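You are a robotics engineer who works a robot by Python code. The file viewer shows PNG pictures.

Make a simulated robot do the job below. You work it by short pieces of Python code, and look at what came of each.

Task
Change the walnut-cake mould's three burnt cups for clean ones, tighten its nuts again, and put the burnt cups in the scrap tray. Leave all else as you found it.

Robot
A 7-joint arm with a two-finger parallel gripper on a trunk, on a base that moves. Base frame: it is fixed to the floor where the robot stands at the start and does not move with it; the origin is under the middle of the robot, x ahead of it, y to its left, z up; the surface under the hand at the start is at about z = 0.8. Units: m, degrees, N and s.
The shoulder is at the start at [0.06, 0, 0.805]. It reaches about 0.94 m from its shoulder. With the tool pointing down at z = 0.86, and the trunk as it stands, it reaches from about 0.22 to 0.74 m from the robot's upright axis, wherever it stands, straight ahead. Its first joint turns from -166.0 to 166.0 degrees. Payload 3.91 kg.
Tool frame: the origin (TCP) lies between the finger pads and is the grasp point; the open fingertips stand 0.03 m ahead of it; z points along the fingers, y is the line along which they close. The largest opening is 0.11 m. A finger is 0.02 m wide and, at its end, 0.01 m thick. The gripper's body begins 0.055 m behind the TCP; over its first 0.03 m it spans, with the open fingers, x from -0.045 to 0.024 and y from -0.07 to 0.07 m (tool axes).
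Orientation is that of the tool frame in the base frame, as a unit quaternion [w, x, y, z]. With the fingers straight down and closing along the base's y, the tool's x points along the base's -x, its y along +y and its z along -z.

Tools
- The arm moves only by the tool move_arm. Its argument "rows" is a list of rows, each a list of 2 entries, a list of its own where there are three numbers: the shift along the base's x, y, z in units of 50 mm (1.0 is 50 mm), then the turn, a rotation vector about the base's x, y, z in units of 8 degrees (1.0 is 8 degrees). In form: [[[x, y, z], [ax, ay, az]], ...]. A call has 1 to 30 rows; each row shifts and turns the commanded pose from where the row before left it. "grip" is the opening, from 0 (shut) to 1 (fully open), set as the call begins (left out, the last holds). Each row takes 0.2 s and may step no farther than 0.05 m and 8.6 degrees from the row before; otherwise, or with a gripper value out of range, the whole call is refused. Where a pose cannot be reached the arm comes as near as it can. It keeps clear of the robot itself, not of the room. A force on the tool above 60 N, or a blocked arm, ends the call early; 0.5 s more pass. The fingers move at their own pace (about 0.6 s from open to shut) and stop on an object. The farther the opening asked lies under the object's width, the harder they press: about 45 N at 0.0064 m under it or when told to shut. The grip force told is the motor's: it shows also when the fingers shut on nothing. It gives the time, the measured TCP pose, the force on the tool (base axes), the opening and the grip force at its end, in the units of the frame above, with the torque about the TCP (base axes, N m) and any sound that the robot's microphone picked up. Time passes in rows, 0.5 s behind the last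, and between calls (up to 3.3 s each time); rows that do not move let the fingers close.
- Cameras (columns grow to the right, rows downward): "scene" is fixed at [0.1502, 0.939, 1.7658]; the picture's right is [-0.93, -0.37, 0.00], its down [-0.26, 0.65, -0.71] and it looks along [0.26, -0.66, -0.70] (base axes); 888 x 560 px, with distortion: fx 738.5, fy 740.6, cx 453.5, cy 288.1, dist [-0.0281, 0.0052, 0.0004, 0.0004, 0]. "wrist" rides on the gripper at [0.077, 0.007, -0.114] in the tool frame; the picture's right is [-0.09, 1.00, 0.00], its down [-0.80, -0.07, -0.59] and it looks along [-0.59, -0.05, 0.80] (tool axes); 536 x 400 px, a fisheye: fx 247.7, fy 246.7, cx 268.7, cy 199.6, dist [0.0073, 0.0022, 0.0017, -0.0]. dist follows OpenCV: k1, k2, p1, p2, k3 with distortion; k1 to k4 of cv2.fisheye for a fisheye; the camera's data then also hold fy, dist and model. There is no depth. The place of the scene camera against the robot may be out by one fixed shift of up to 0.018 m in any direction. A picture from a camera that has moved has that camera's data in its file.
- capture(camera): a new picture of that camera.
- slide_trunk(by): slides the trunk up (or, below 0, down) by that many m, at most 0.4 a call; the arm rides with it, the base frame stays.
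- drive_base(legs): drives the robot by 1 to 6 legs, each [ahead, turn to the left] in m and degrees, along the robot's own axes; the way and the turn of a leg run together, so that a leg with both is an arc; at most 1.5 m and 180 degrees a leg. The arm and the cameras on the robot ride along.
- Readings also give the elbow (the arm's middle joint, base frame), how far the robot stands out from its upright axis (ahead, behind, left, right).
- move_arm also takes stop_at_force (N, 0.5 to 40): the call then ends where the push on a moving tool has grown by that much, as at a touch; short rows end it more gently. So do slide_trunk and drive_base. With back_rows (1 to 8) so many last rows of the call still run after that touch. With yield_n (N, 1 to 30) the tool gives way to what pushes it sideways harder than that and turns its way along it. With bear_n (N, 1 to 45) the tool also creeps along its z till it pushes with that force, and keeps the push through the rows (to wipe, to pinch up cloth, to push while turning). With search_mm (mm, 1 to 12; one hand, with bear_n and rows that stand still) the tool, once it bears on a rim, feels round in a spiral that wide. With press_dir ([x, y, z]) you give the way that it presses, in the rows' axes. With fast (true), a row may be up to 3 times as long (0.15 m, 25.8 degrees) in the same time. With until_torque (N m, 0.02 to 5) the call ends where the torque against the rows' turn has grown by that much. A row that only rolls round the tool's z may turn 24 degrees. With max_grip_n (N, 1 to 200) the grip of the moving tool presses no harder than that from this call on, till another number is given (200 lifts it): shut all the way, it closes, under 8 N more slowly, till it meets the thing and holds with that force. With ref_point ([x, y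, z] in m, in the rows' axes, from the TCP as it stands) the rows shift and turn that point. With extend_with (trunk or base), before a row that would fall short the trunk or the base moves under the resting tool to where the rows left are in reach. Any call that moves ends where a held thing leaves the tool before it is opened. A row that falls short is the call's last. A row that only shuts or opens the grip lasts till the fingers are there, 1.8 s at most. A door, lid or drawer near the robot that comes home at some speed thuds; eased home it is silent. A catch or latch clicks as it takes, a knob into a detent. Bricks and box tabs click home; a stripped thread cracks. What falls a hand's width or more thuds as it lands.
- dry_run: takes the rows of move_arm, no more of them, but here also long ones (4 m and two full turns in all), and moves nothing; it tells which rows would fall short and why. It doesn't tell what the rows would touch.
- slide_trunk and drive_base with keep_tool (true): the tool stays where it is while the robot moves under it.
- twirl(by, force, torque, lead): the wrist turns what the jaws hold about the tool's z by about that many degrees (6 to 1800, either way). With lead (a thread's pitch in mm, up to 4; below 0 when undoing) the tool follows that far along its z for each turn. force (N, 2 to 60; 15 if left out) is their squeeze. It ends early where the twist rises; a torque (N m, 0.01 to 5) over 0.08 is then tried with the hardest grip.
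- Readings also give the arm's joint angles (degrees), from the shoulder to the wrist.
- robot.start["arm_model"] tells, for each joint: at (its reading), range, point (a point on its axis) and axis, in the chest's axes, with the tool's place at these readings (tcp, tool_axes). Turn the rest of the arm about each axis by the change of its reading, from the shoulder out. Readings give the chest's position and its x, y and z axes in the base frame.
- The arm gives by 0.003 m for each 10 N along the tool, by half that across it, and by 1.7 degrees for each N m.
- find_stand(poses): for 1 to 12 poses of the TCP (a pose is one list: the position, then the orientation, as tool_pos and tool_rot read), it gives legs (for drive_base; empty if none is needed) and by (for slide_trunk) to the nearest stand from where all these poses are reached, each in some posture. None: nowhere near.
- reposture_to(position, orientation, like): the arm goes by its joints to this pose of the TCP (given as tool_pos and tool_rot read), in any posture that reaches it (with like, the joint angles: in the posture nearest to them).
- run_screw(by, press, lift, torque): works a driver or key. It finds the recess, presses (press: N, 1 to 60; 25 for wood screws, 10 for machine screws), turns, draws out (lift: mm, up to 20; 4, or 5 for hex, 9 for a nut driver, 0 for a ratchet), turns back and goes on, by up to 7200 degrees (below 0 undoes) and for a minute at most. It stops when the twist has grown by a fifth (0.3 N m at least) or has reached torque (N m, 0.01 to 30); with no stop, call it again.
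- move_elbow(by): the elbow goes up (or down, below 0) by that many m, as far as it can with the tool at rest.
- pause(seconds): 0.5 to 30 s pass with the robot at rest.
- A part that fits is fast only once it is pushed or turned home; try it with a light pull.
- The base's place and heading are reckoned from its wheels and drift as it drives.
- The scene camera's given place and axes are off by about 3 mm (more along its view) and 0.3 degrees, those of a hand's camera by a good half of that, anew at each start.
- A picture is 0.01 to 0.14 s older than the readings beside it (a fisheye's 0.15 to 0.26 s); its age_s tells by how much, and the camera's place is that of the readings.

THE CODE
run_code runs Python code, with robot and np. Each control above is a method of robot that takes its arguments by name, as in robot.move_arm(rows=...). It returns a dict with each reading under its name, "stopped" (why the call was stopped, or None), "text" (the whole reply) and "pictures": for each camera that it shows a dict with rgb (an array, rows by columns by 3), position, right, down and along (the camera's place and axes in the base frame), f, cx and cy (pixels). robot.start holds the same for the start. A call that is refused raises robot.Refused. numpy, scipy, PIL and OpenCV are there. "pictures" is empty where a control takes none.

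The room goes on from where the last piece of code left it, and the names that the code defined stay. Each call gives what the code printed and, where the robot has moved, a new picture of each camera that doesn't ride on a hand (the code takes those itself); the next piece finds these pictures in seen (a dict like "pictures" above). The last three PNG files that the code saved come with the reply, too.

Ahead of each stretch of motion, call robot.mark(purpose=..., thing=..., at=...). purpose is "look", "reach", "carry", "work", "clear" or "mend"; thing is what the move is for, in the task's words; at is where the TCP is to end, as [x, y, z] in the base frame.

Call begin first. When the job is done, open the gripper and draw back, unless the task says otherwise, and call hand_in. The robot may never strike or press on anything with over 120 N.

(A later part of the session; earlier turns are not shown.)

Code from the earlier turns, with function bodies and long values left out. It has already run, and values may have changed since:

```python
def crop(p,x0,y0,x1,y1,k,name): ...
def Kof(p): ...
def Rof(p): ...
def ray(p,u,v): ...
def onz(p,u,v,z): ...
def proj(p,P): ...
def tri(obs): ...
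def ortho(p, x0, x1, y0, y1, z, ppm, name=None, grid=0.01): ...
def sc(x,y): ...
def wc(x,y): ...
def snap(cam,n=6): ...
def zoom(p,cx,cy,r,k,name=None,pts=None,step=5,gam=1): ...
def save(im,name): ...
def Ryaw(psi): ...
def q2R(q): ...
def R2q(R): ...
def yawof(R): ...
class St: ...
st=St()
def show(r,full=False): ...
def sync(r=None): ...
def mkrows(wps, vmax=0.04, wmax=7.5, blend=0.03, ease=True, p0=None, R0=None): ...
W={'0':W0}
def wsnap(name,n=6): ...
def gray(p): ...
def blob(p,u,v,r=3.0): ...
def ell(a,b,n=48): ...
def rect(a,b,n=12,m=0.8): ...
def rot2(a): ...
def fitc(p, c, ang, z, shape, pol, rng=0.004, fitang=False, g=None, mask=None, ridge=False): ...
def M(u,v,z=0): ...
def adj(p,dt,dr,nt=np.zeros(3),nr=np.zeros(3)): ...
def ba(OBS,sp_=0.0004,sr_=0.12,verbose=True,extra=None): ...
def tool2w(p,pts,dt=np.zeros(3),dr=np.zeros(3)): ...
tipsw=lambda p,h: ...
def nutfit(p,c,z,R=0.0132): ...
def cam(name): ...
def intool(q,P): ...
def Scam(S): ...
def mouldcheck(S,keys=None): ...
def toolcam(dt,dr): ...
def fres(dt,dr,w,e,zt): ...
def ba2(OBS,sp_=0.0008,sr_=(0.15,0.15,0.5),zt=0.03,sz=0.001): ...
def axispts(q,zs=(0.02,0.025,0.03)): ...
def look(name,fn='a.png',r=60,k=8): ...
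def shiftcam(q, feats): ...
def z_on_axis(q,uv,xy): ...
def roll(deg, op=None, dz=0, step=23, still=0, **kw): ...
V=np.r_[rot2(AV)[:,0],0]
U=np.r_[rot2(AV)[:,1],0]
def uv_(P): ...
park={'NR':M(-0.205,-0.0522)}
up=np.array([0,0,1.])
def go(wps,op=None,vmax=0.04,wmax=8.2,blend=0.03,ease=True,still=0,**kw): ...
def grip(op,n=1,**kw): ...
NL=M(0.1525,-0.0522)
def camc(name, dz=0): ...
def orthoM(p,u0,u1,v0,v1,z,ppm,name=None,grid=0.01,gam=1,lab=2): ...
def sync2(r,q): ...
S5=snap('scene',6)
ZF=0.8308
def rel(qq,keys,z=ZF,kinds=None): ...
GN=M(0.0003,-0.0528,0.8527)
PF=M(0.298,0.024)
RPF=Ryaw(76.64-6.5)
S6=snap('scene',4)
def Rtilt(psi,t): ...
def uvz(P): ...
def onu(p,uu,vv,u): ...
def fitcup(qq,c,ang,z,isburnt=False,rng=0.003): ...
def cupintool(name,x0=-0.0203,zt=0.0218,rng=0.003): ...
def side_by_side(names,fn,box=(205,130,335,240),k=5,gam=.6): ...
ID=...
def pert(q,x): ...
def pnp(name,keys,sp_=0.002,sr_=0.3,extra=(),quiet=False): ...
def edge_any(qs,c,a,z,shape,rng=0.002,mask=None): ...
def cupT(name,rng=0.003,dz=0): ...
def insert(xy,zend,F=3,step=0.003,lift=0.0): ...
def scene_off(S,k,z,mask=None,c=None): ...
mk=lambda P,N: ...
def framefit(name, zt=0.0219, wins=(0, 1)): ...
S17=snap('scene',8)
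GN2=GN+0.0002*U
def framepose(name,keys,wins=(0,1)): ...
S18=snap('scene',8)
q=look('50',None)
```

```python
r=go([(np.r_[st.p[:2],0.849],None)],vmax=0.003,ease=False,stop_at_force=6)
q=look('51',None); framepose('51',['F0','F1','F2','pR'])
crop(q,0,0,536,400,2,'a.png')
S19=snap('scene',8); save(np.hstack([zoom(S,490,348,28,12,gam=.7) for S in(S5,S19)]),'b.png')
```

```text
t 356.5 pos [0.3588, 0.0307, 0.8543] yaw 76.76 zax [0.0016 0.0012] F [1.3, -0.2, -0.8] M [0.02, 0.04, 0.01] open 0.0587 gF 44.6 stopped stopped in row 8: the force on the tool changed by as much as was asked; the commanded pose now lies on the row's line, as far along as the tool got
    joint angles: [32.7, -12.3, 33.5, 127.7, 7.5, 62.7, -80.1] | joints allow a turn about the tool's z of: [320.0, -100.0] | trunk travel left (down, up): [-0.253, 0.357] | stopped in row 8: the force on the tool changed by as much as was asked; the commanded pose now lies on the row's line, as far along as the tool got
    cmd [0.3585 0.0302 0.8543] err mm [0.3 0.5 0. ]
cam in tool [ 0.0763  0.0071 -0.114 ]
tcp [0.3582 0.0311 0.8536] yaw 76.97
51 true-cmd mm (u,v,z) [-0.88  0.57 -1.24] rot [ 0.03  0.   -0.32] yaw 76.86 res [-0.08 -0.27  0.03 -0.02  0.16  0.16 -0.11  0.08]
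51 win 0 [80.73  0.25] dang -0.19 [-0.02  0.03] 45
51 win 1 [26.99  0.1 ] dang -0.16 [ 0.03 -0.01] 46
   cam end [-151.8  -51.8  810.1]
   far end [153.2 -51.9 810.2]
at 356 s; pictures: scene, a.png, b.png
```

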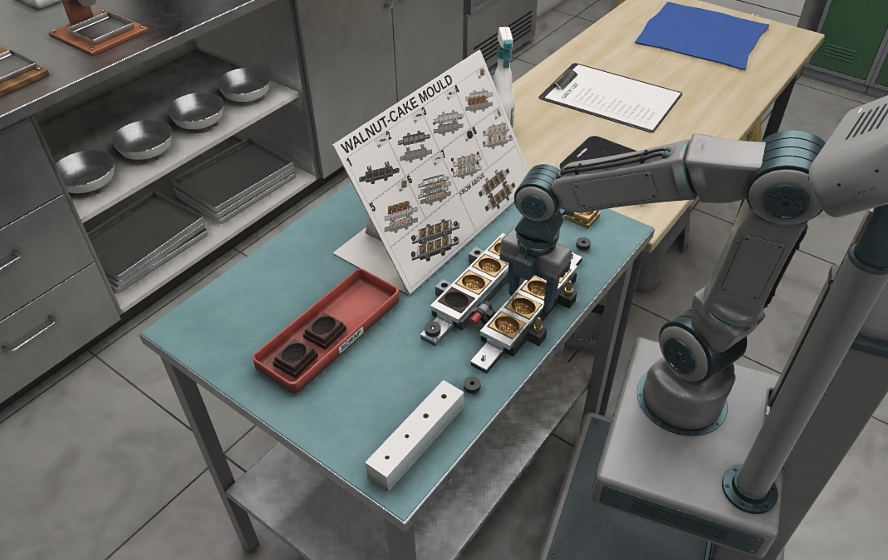

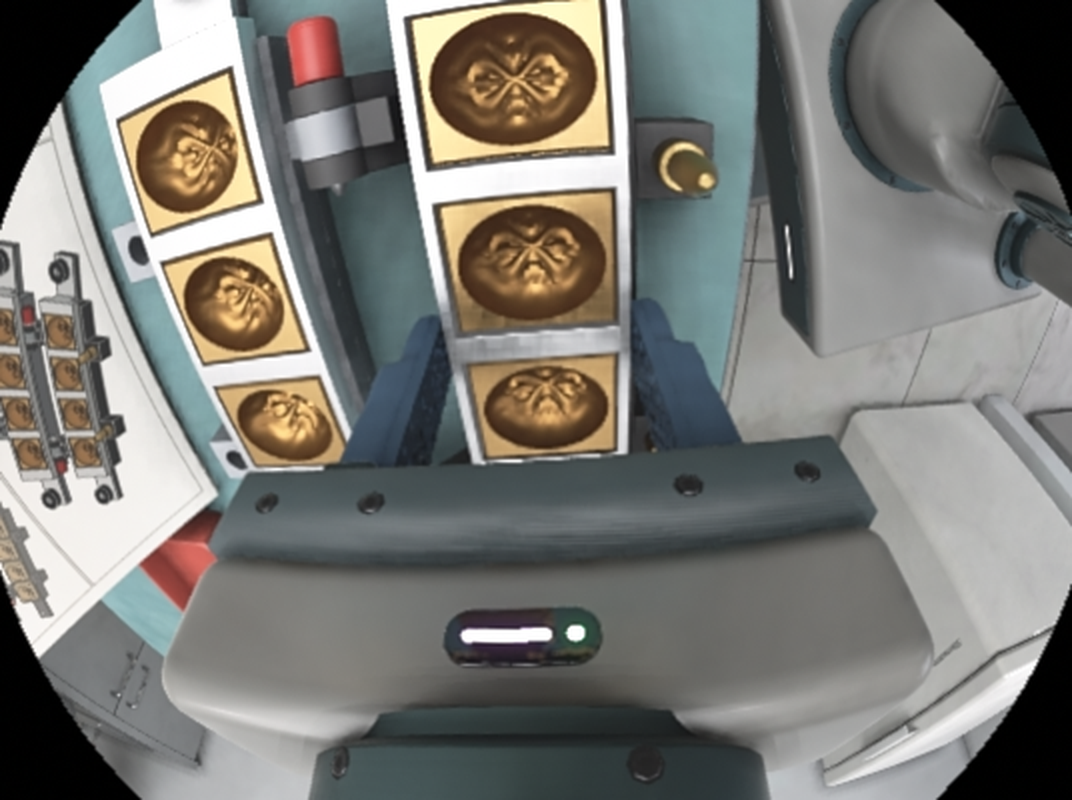

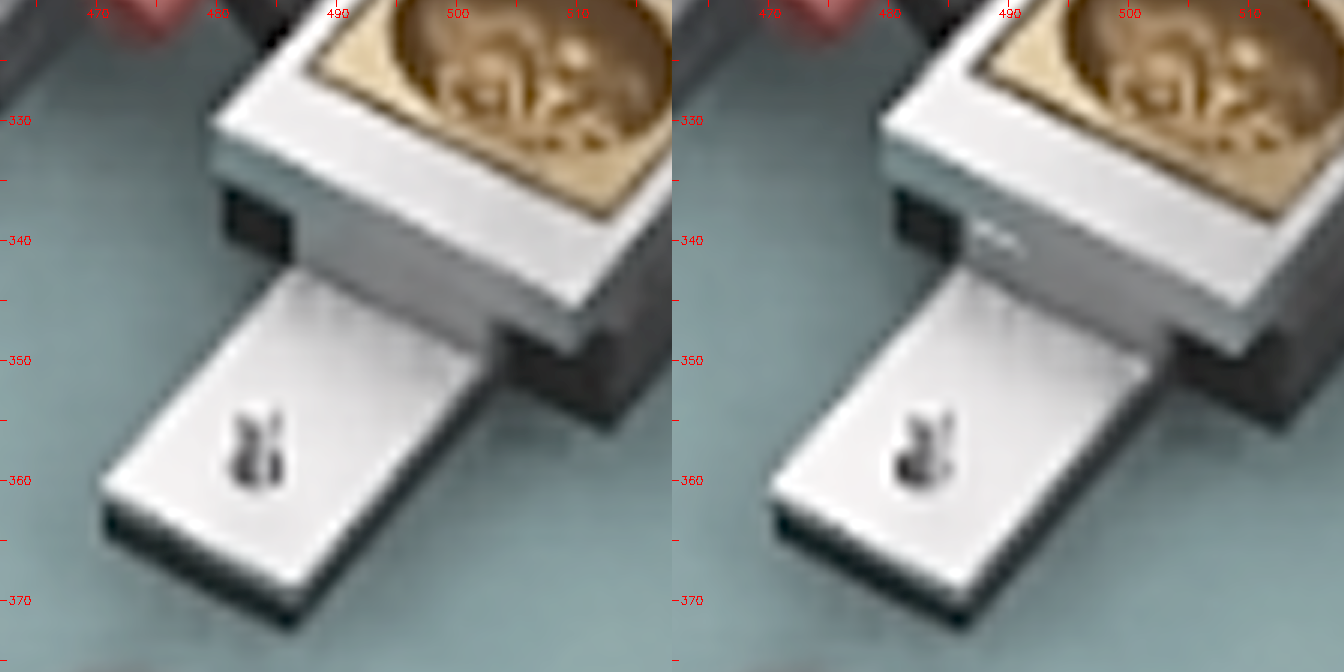

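```python
robot.mark(purpose='clear',thing='near frame of the mould',at=list(map(float,st.p+0.04*up)))
r=grip(0.068)
st.p[2]-=0.0008
robot.mark(purpose='reach',thing='near left nut',at=[*map(float,park['NL'][:2]),0.834])
RNUT=Ryaw(76.95)
r=go([(np.r_[st.p[:2],0.905],None),(park['NL']+0.905*up,RNUT),(park['NL']+0.862*up,None)],vmax=0.035,blend=0.025,still=2)
q=look('52')
def nutfit(name,ztop,guess=None):
    qq=camc(name); c=np.r_[qq['tcp'][:2] if guess is None else guess[:2],ztop]
    f=fitc(qq,c,0,ztop,ell(0.004,0.004,24),1,rng=0.002)
    a=yawof(qq['Rt'])
    g=fitc(qq,f['c'],a,ztop,ell(0.0138,0.0138,48),0,rng=0.0015,mask=lambda P,N:N[:,0]>-0.35)
    print(name,'hole',np.round(intool(qq,f['c'])*1e3,2),np.round(f['d'],2),f['n'],'rim',np.round(intool(qq,g['c'])*1e3,2),np.round(g['d'],2),g['n']); return f['c'],g['c']
nutfit('17',0.8128); nutfit('10',0.8128); c1,c2=nutfit('52',0.8128)
```

```text
t 357.0 pos [0.3588, 0.0308, 0.8542] yaw 76.76 zax [ 0.0012 -0.0016] F [0.3, 0.0, -0.2] M [-0.03, -0.02, 0.01] open 0.0678 gF 0.0 stopped None
    mean force: [0.07, 0.14, -0.19] | joint angles: [32.7, -12.2, 33.5, 127.7, 7.5, 62.7, -80.1] | joints allow a turn about the tool's z of: [320.0, -100.0] | trunk travel left (down, up): [-0.253, 0.357]
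t 359.8 pos [0.3913, 0.2328, 0.862] yaw 76.76 zax [ 0.0012 -0.0016] F [-0.7, 0.4, 0.1] M [-0.02, 0.0, 0.0] open 0.0678 gF 0.1 stopped None
    mean force: [0.58, -0.16, -0.14] | joint angles: [18.1, 9.1, 58.4, 110.2, -8.6, 65.2, -33.2] | joints allow a turn about the tool's z of: [210.0, -190.0] | trunk travel left (down, up): [-0.253, 0.357]
    cmd [0.3924 0.2316 0.862 ] err mm [-1.1  1.2  0. ]
cam in tool [ 0.0794  0.005  -0.1136]
tcp [0.3922 0.2299 0.8611] yaw 76.90
17 hole [-0.28 -0.6  18.8 ] [-0.13 -0.85] 21 rim [-1.36 -0.1  18.8 ] [-0.82 -0.17] 28
10 hole [ 0.49 -0.05 18.2 ] [-0.24 -0.63] 23 rim [ 0.29  0.05 18.2 ] [0.14 0.02] 25
52 hole [-1.2  -0.75 49.2 ] [-0.35 -0.84] 21 rim [-1.41 -0.3  49.2 ] [ 0.11 -0.11] 28
at 360 s; pictures: scene, a.png
```

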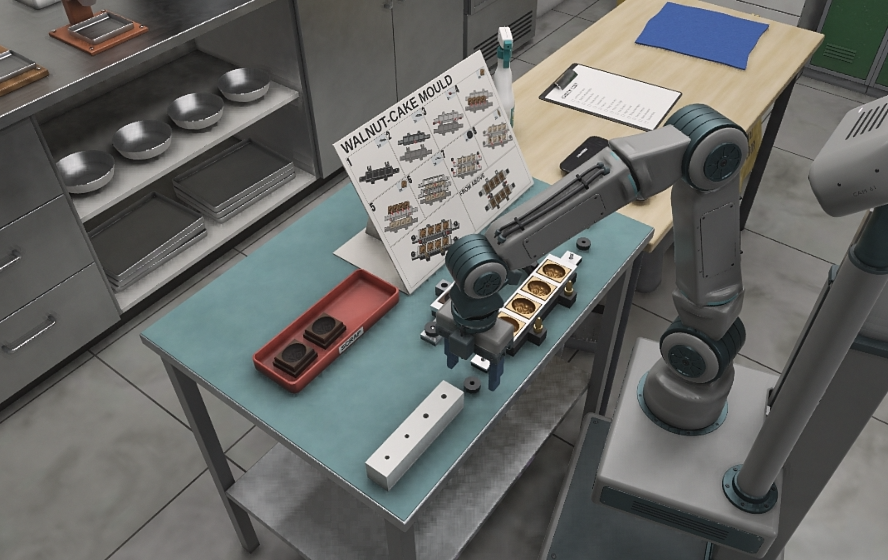

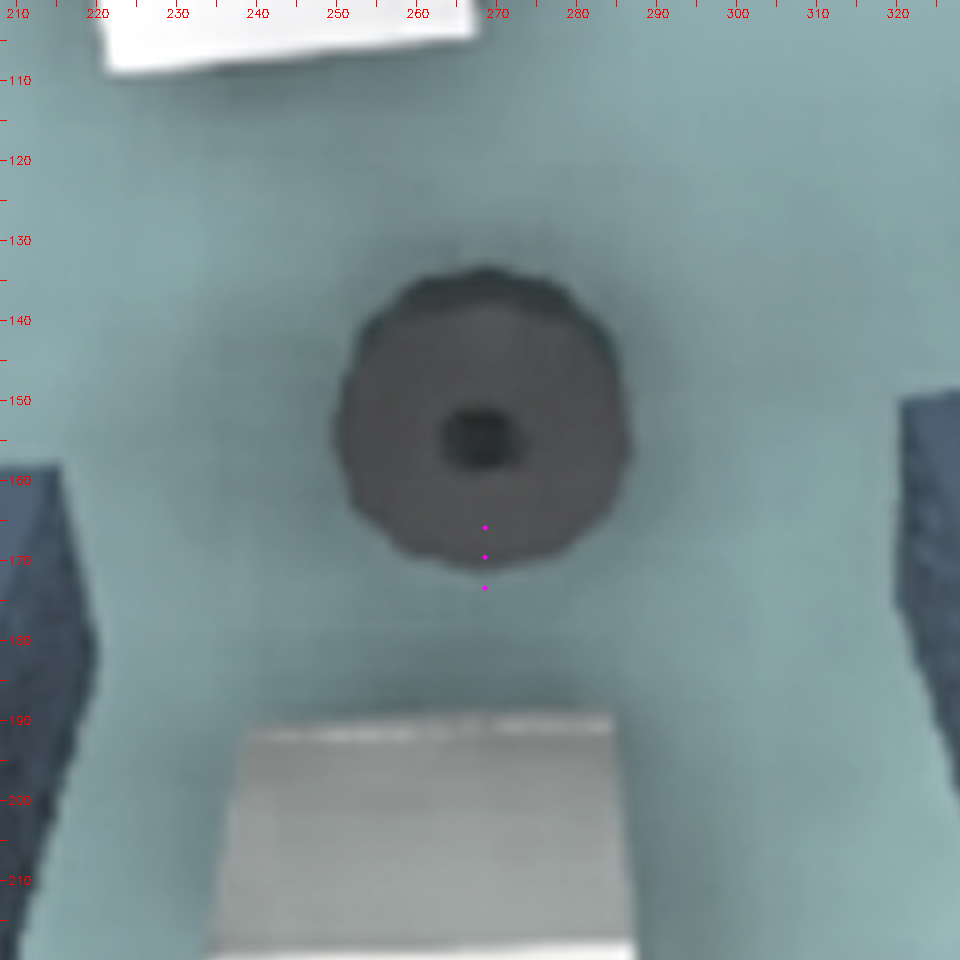

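```python
PN=st.p+0.0011*U+0.0003*V; PN[2]=0.8343
r=go([(PN,None)],op=0.040,vmax=0.012,still=1)
r=grip(0.0); q=look('53'); nutfit('53',st.p[2]-0.0215)
robot.mark(purpose='carry',thing='near left nut',at=[*map(float,NL[:2]),0.850])
HN=NL+0.0008*U-0.0003*V
r=go([(np.r_[PN[:2],0.872],None),(HN+0.872*up,None),(HN+0.862*up,None)],vmax=0.018,blend=0.012,still=2)
q=look('54',None); crop(q,0,0,536,400,2.5,'b.png')
```

```text
t 361.0 pos [0.3929, 0.233, 0.8353] yaw 76.76 zax [ 0.0012 -0.0016] F [-0.2, 0.7, -0.1] M [-0.01, 0.04, 0.03] open 0.0399 gF 0.1 stopped None
    joint angles: [16.2, 11.5, 57.4, 113.0, -11.2, 61.2, -30.7] | joints allow a turn about the tool's z of: [210.0, -190.0] | trunk travel left (down, up): [-0.253, 0.357]
    cmd [0.3929 0.2326 0.8343] err mm [-0.   0.4  1. ]
t 361.5 pos [0.393, 0.2331, 0.8352] yaw 76.76 zax [ 0.0012 -0.0016] F [0.5, -1.1, -0.3] M [0.02, 0.02, 0.0] open 0.0253 gF 44.6 stopped None
    mean force: [0.37, -0.17, 0.24] | joint angles: [16.2, 11.6, 57.4, 113.0, -11.3, 61.2, -30.6] | joints allow a turn about the tool's z of: [210.0, -190.0] | trunk travel left (down, up): [-0.253, 0.357]
cam in tool [ 0.0783  0.0077 -0.1138]
tcp [0.3914 0.232  0.8345] yaw 76.96
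53 hole [ 0.23  0.18 21.5 ] [-1.14 -0.75] 20 rim [-0.97 -0.06 21.5 ] [-0.78 -0.49] 23
t 363.6 pos [0.3919, 0.1767, 0.8629] yaw 76.76 zax [ 0.0012 -0.0016] F [-0.3, 0.5, -0.5] M [0.01, 0.0, 0.01] open 0.0253 gF 44.6 stopped None
    mean force: [0.24, 0.14, -1.0] | joint angles: [25.3, 1.9, 54.6, 114.9, -1.8, 64.0, -46.7] | joints allow a turn about the tool's z of: [220.0, -190.0] | trunk travel left (down, up): [-0.253, 0.357]
    cmd [0.3928 0.1784 0.862 ] err mm [-0.9 -1.7  0.9]
cam in tool [ 0.076   0.0073 -0.114 ]
tcp [0.3913 0.1777 0.8624] yaw 76.84
at 364 s; pictures: scene, a.png, b.png
```

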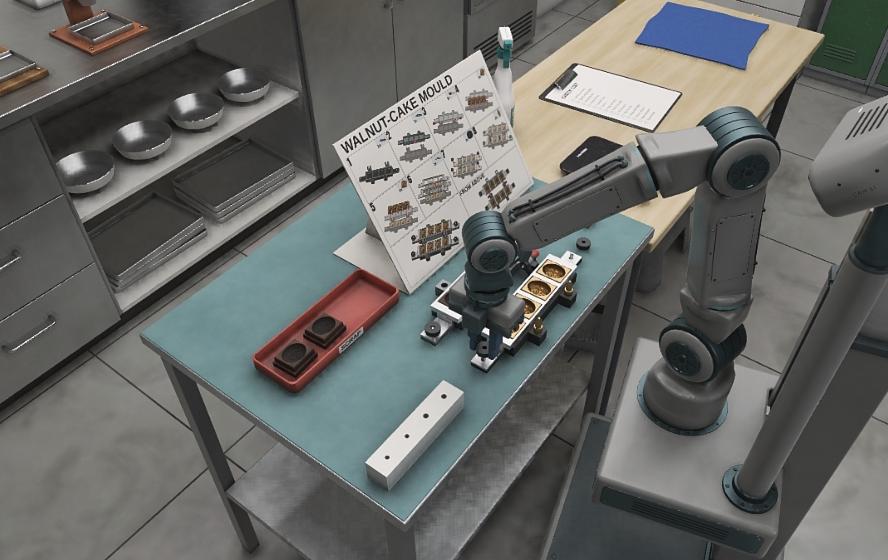

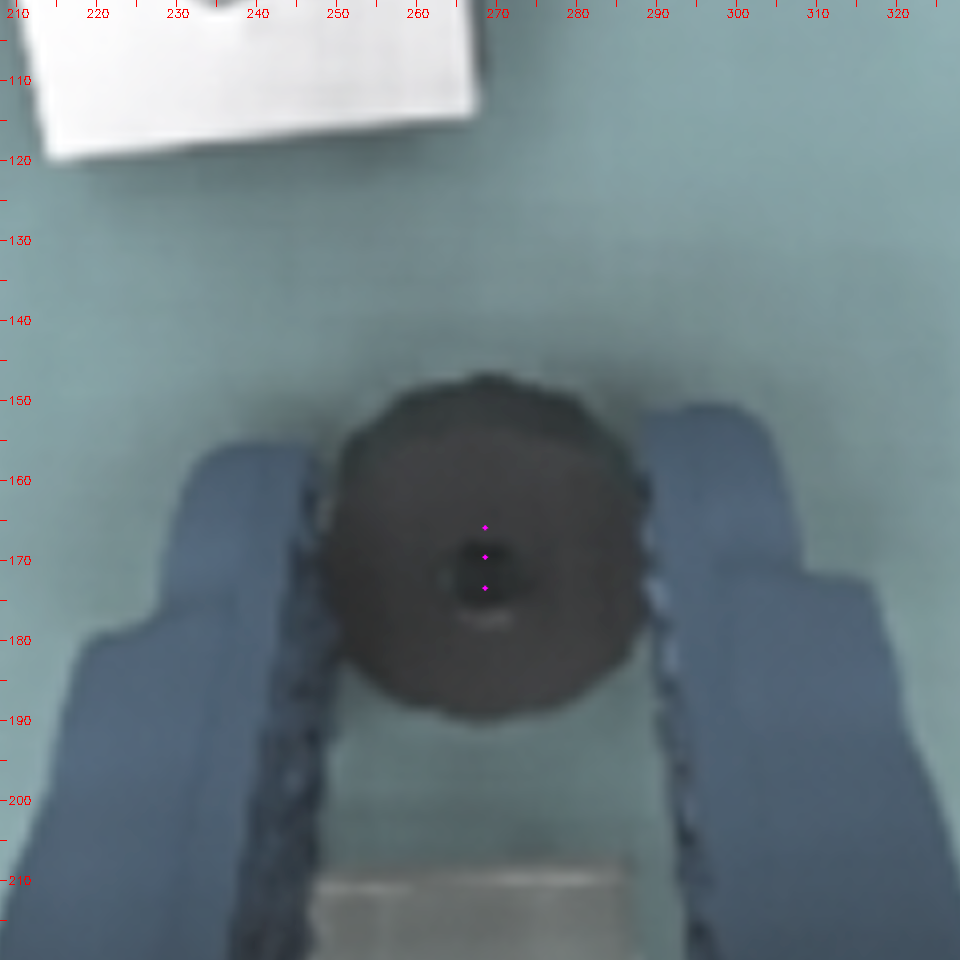

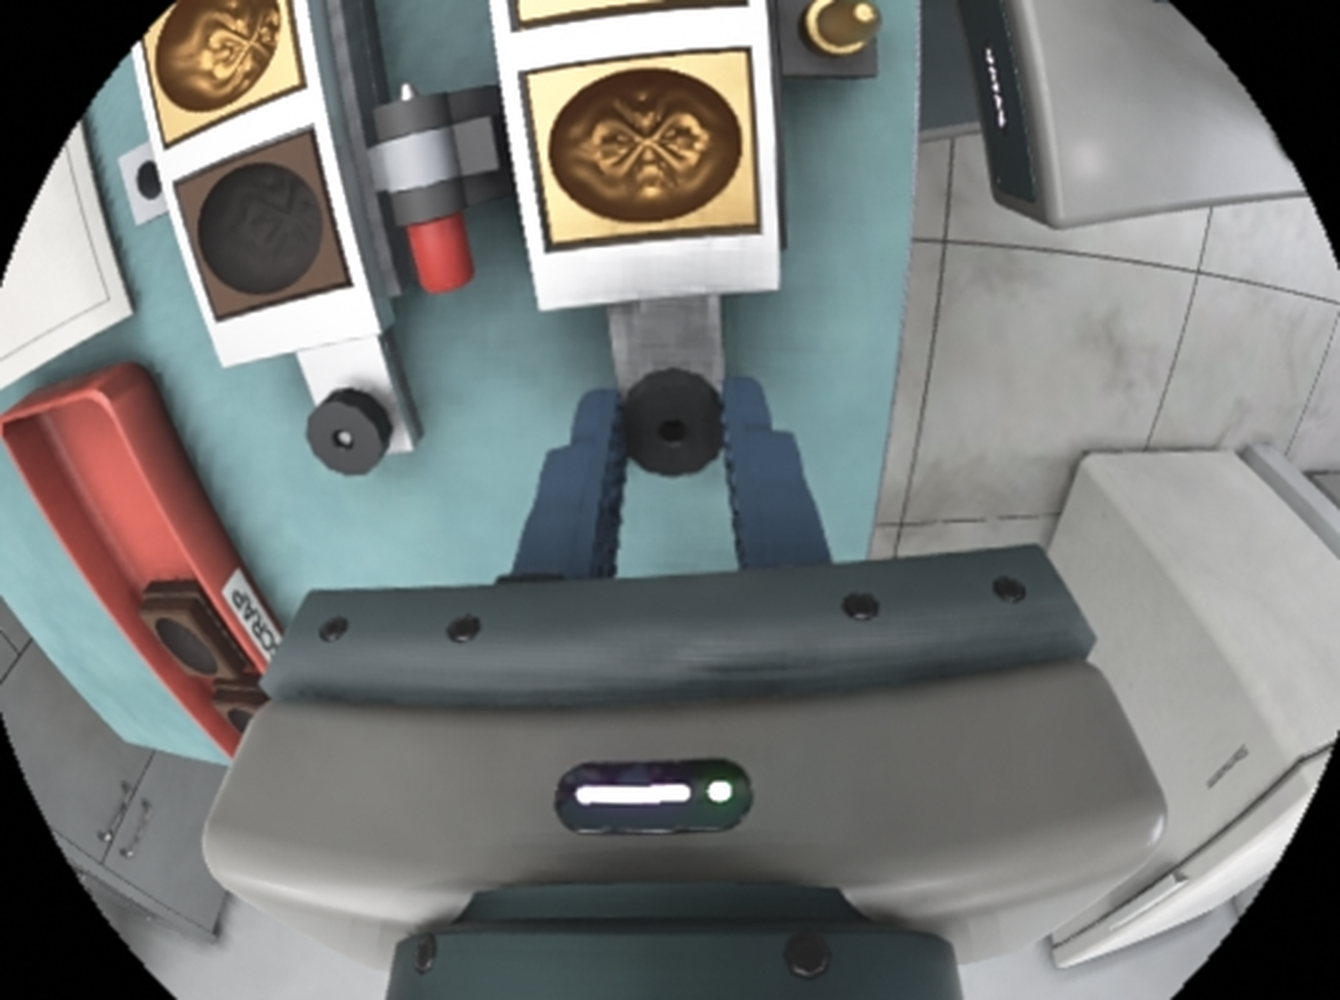

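```python
qq=pnp('54',['N3','F3','FL','pL'])
nb=qq['tcp']+qq['Rt'].apply([-0.0002,0,0.0348]); print('nut bottom',uvz(nb))
d=(NL-nb); d[2]=0; print(np.round(d*1e3,2))
r=insert(st.p+d,0.845,F=3,step=0.003)
q=look('55'); qq=pnp('55',['N3','F3','FL','pL']); print('nut bottom',uvz(qq['tcp']+qq['Rt'].apply([-0.0002,0,0.0348])))
```

```text
54 true-cmd mm (u,v,z) [-1.67  0.31 -0.77] rot [ 0.05 -0.1  -0.14] yaw 76.81 res [-0.01 -0.09  0.   -0.07  0.    0.08 -0.02  0.07]
nut bottom (0.1519, -0.0521, 0.8264)
[0.08 0.63 0.  ]
t 365.0 pos [0.3925, 0.18, 0.8593] yaw 76.76 zax [ 0.0012 -0.0016] F [0.1, -0.7, 0.1] M [-0.03, 0.0, 0.02] open 0.0253 gF 45.3 stopped stopped in row 4: the force on the tool changed by as much as was asked; the commanded pose now lies on the row's line, as far along as the tool got
    joint angles: [24.9, 2.4, 54.7, 115.3, -2.4, 63.3, -45.9] | joints allow a turn about the tool's z of: [220.0, -190.0] | trunk travel left (down, up): [-0.253, 0.357] | stopped in row 4: the force on the tool changed by as much as was asked; the commanded pose now lies on the row's line, as far along as the tool got
cam in tool [ 0.0787  0.0059 -0.1138]
tcp [0.3927 0.178  0.8586] yaw 76.93
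55 true-cmd mm (u,v,z) [-1.   -0.08 -1.47] rot [0.3  0.05 0.07] yaw 77.02 res [ 0.18  0.31 -0.03 -0.14 -0.01  0.03 -0.12 -0.17]
nut bottom (0.1533, -0.0527, 0.823)
at 365 s; pictures: scene, a.png
```

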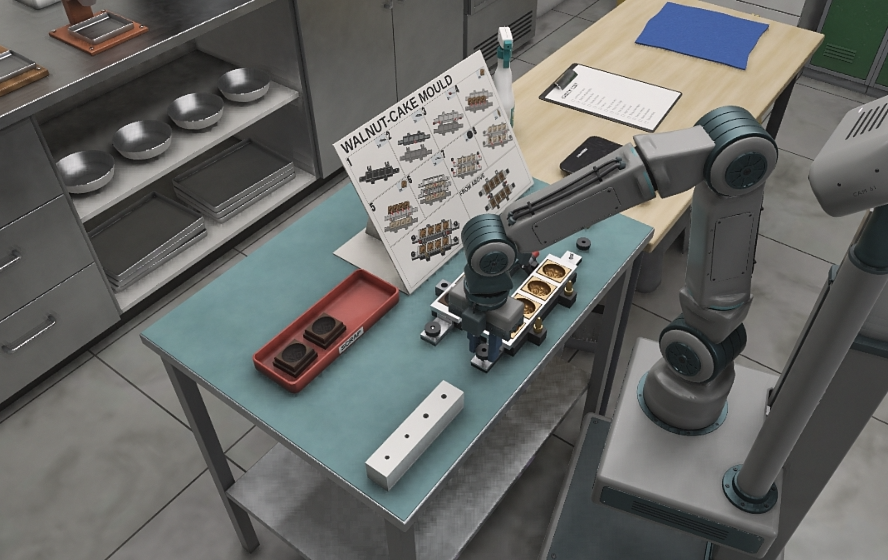

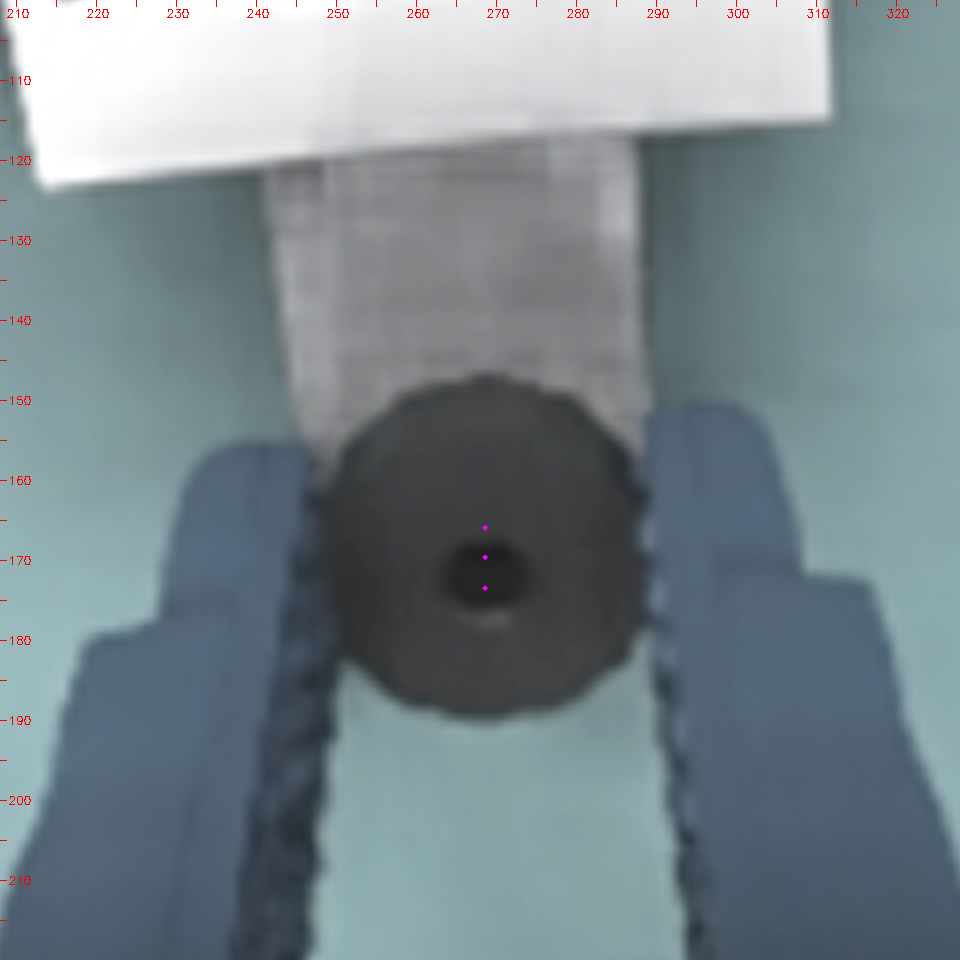

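```python
S20=snap('scene',10); qs=Scam(S20)
def darkblob(p,u,v,r):
    p2=dict(p); p2['rgb']=255-p['rgb']; return blob(p2,u,v,r)
uv0=proj(qs,NL+0.8363*up)[0]; b=darkblob(qs,*uv0,3); print(uv0,b,uvz(onz(qs,*b,0.8363)))
b2=blob(S17,*proj(qs,ID['NL'])[0],2); print('stud',b2,uvz(onz(qs,*b2,0.8219)))
uw=darkblob(qq,268.7,172,8); P,res=tri([(qq,*uw),(qs,*b)]); print(uw,uvz(P),res)
save(np.hstack([zoom(Scam(S),484,353,18,18,gam=.6,pts=[uv0,proj(qs,ID['NL'])[0]]) for S in(S20,S17)]),'a.png')
zoom(W['34'],261,86,14,25,'b.png',gam=.7);
```

```text
[483.77492387 348.42020506] (np.float64(483.52860224956), np.float64(349.48706617333704)) (0.1547, -0.0531, 0.8363)
stud (np.float64(483.54278097772965), np.float64(354.1529864243315)) (0.1525, -0.0522, 0.8219)
(np.float64(268.60877728074325), np.float64(171.50007123361718)) (0.1535, -0.0525, 0.8347) [0.0001344 0.0001344]
at 365 s; pictures: a.png, b.png
```

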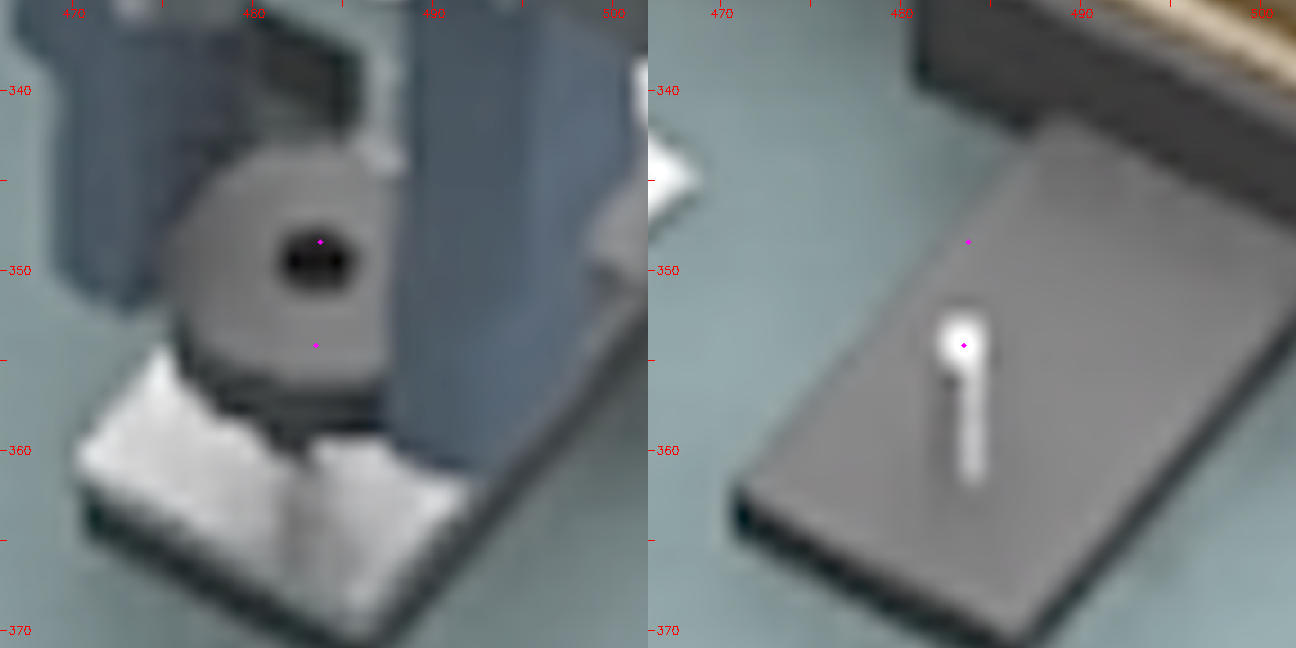

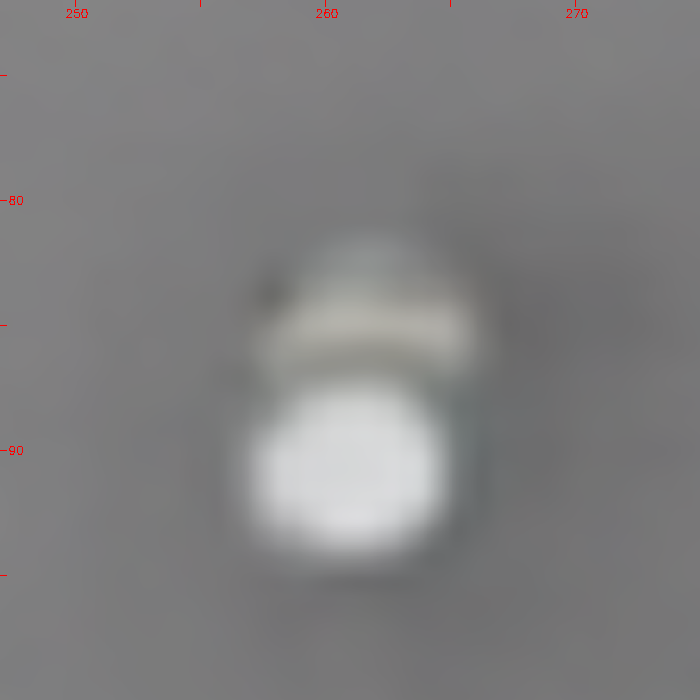

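```python
robot.mark(purpose='mend',thing='near left nut',at=[*map(float,NL[:2]),0.850])
r=insert(st.p-0.001*U+0.0003*V,0.846,F=3,step=0.002,lift=0.0003)
def nutpos(name,S,keys,zt=0.0228):
    qq=pnp(name,keys); qs=Scam(S); c=qq['tcp']+qq['Rt'].apply([0,0,zt])
    b=darkblob(qs,*proj(qs,c)[0],3); uw=darkblob(qq,*proj(qq,c)[0],8); P,res=tri([(qq,*uw),(qs,*b)]); print('nut top',uvz(P),np.round(res*1e3,2),'in tool',np.round(intool(qq,P)*1e3,1)); return P
q=look('56'); S21=snap('scene',8); nutpos('56',S21,['N3','F3','FL','pL'])
```

```text
t 366.7 pos [0.3921, 0.1767, 0.8512] yaw 76.76 zax [ 0.0012 -0.0016] F [0.7, 0.2, 1.0] M [-0.02, 0.03, -0.01] open 0.0253 gF 44.7 stopped stopped in row 6: the force on the tool changed by as much as was asked; the commanded pose now lies on the row's line, as far along as the tool got
    joint angles: [24.7, 3.0, 54.5, 116.2, -2.9, 62.1, -45.6] | joints allow a turn about the tool's z of: [220.0, -190.0] | trunk travel left (down, up): [-0.253, 0.357] | stopped in row 6: the force on the tool changed by as much as was asked; the commanded pose now lies on the row's line, as far along as the tool got
cam in tool [ 0.0764  0.0071 -0.1135]
tcp [0.3916 0.1771 0.8501] yaw 76.87
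56 true-cmd mm (u,v,z) [-1.3   0.09 -0.95] rot [0.26 0.01 0.03] yaw 76.98 res [ 0.1   0.17  0.01 -0.1  -0.03  0.04 -0.08 -0.11]
nut top (0.1523, -0.0522, 0.8283) [0.08 0.08] in tool [-0.5 -0.  21.9]
at 367 s; pictures: scene, a.png
```

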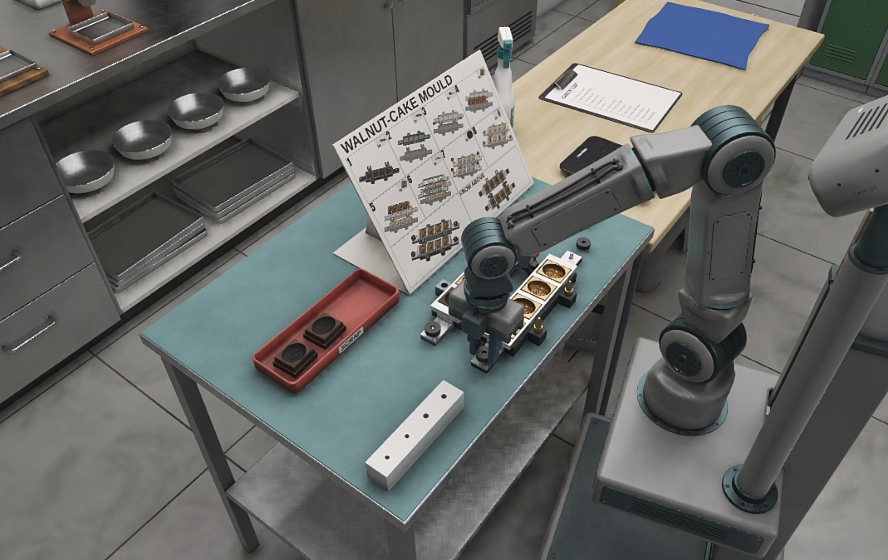

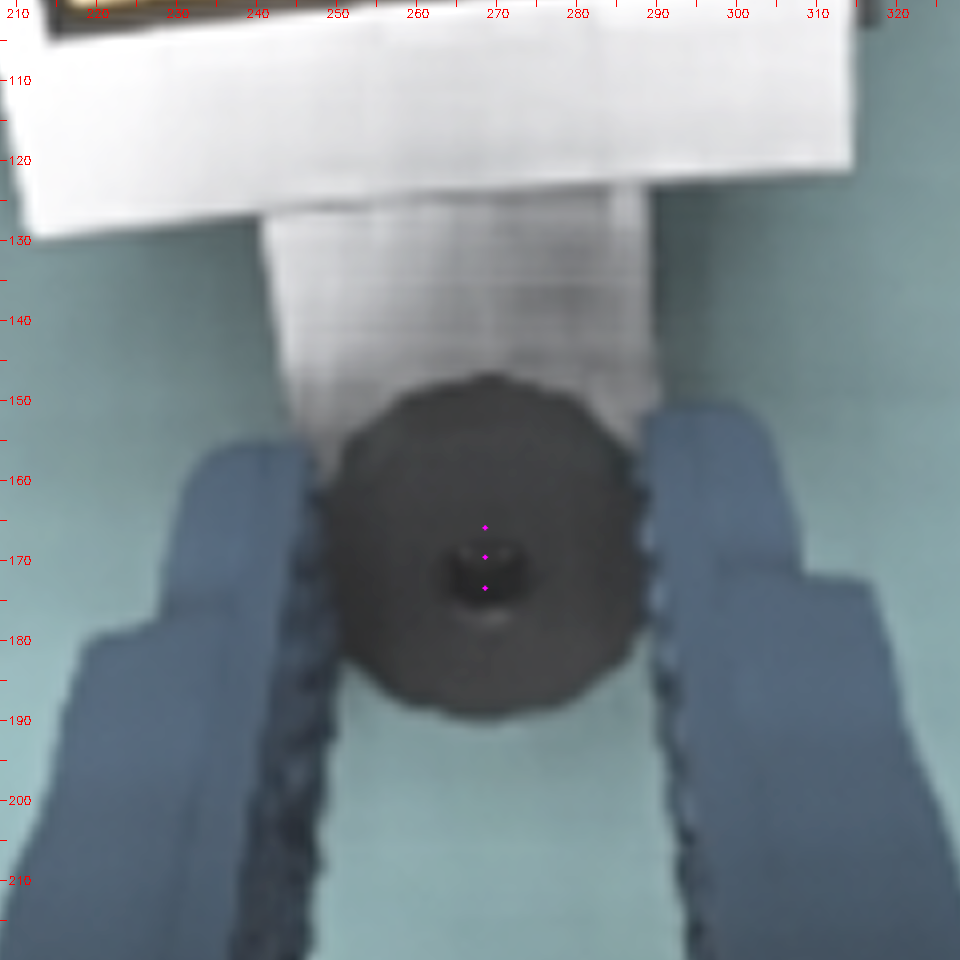

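```python
robot.mark(purpose='work',thing='near left nut',at=[*map(float,NL[:2]),0.845])
r=robot.twirl(by=1800,force=15,lead=1.25,torque=0.6); show(r); sync(r)
q=look('57')
```

```text
t 425.6 pos [0.3921, 0.1783, 0.849] yaw -123.79 zax [-0.0086 -0.0137] F [0.2, 0.5, -0.5] M [0.01, 0.02, -0.02] open 0.0394 gF 0.0 stopped None
    mean force: [-0.1, -0.07, 0.09] | joint angles: [-11.1, 2.5, 17.9, 116.0, -1.4, 62.5, 153.4] | trunk travel left (down, up): [-0.253, 0.357] | fingers rolled: 1100.0 | strokes: 7
cam in tool [ 0.0775  0.0067 -0.1136]
tcp [0.3924 0.1785 0.8482] yaw -123.64
at 426 s; pictures: scene, a.png
```

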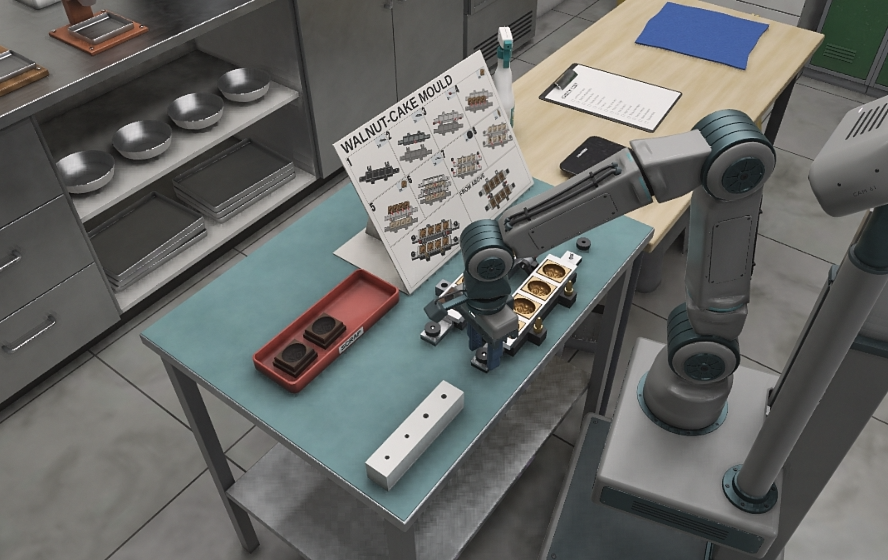

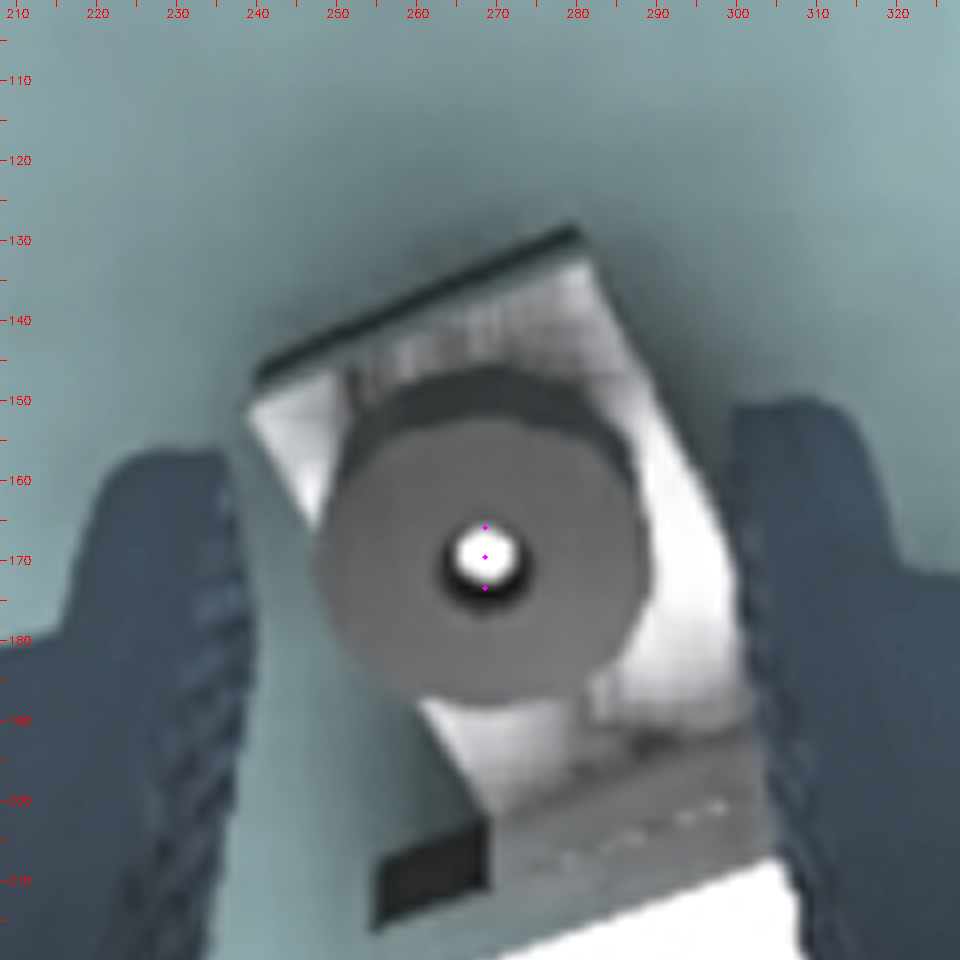

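```python
r=robot.twirl(by=900,force=15,lead=1.25,torque=0.6); show(r); sync(r)
q=look('58')
```

```text
t 489.3 pos [0.3927, 0.1765, 0.8474] yaw -124.21 zax [-0.0124 -0.0065] F [-0.6, 0.2, -0.2] M [-0.03, 0.02, 0.0] open 0.0399 gF 0.0 stopped None
    mean force: [-0.84, 0.13, 0.11] | joint angles: [-17.1, 2.4, 11.1, 116.2, -0.4, 62.2, 152.7] | trunk travel left (down, up): [-0.253, 0.357] | fingers rolled: 900.0 | strokes: 7
cam in tool [ 0.0769  0.0065 -0.1152]
tcp [0.3927 0.1769 0.8479] yaw -124.23
at 489 s; pictures: scene, a.png
```

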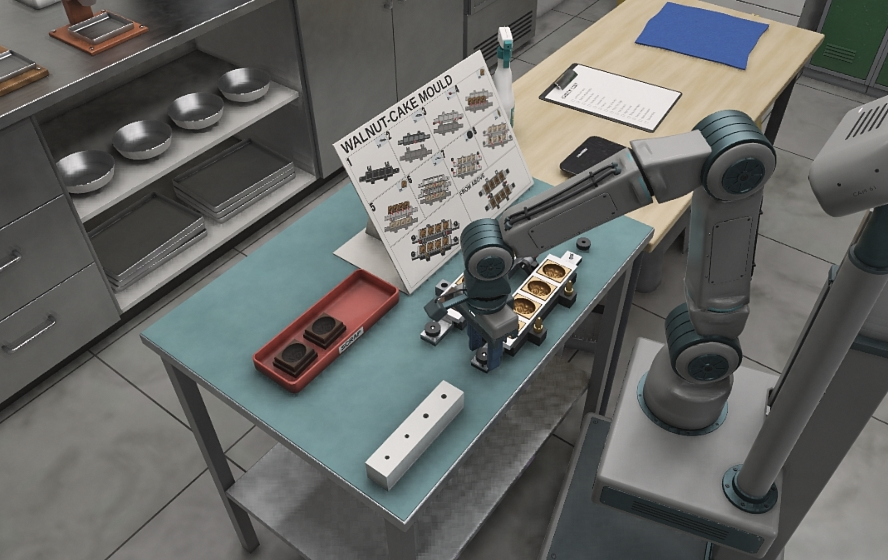

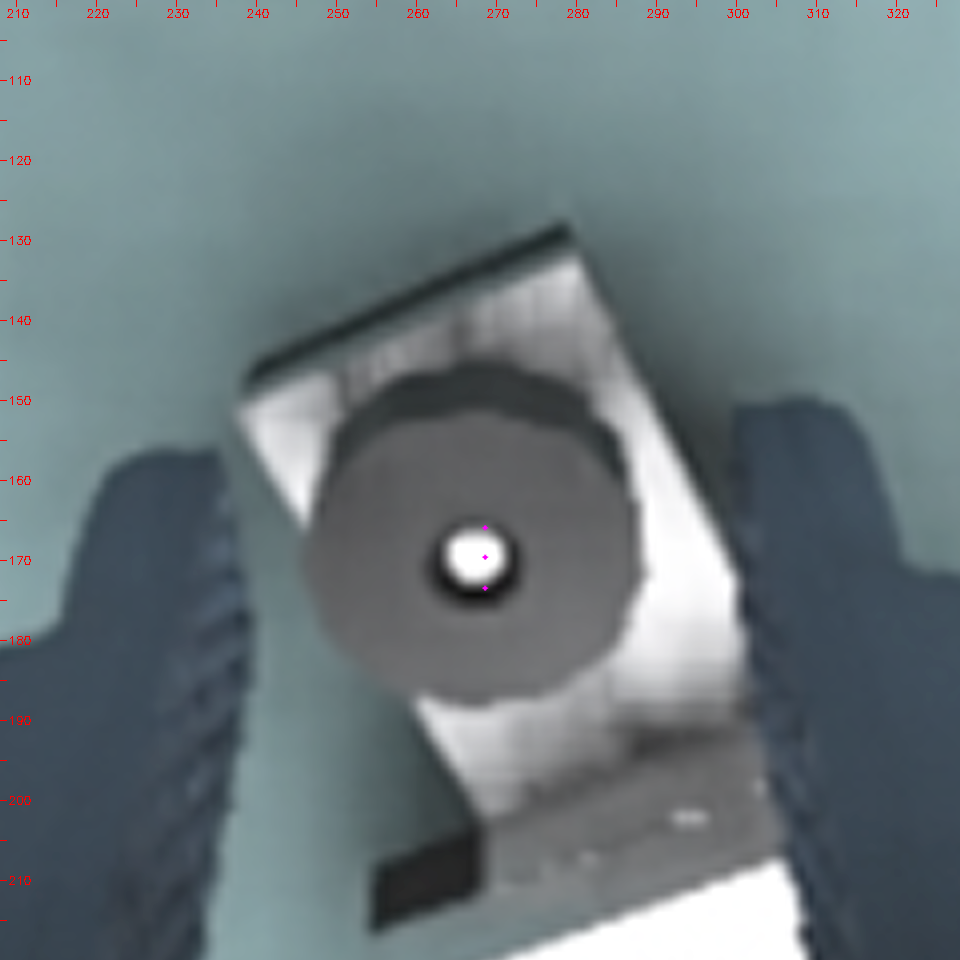

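```python
sync2(r,q)
qq=camc('58'); qq=cam('58'); b=blob(W['58'],267.3,169.4,5); P=onz(qq,*b,0.8219); off=P-qq['tcp']; print(np.round(off*1e3,2))
y0=yawof(st.R)
r=go([(np.r_[st.p[:2]+off[:2],st.p[2]-0.003],Ryaw(y0+8))],ease=False,wmax=8.5)
r=roll(76.9-(y0+8)-0,still=2)
q=look('59'); qq=pnp('59',['N3','F3','FL','pL']); print('nut in tool',np.round(intool(qq,ID['NL'])*1e3,2))
```

```text
[ -1.17  -0.06 -25.98]
t 489.9 pos [0.3929, 0.1769, 0.845] yaw -115.99 zax [0. 0.] F [-0.7, 0.4, 0.9] M [0.03, 0.0, -0.02] open 0.0399 gF 0.1 stopped None
    joint angles: [-17.0, 2.3, 11.4, 116.9, -0.6, 61.0, 144.8] | joints allow a turn about the tool's z of: [20.0, -310.0] | trunk travel left (down, up): [-0.253, 0.357]
    cmd [0.3916 0.1766 0.8446] err mm [1.3 0.3 0.4]
t 492.3 pos [0.3932, 0.1765, 0.8442] yaw 77.25 zax [0.0019 0.0041] F [0.0, 0.3, 0.1] M [-0.02, 0.01, 0.01] open 0.0399 gF 0.1 stopped None
    mean force: [0.4, 0.28, 0.15] | joint angles: [-12.5, 2.1, 15.8, 117.1, -0.6, 60.6, -48.7] | joints allow a turn about the tool's z of: [220.0, -120.0] | trunk travel left (down, up): [-0.253, 0.357]
cam in tool [ 0.0793  0.0077 -0.1131]
tcp [0.3918 0.1742 0.8426] yaw 77.22
59 true-cmd mm (u,v,z) [-0.52  1.14 -1.11] rot [ 0.56  0.   -0.16] yaw 76.74 res [ 0.17  0.36  0.03 -0.17 -0.1   0.05 -0.11 -0.18]
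nut in tool [-1.530e+00 -2.000e-02  2.165e+01]
at 492 s; pictures: scene, a.png
```

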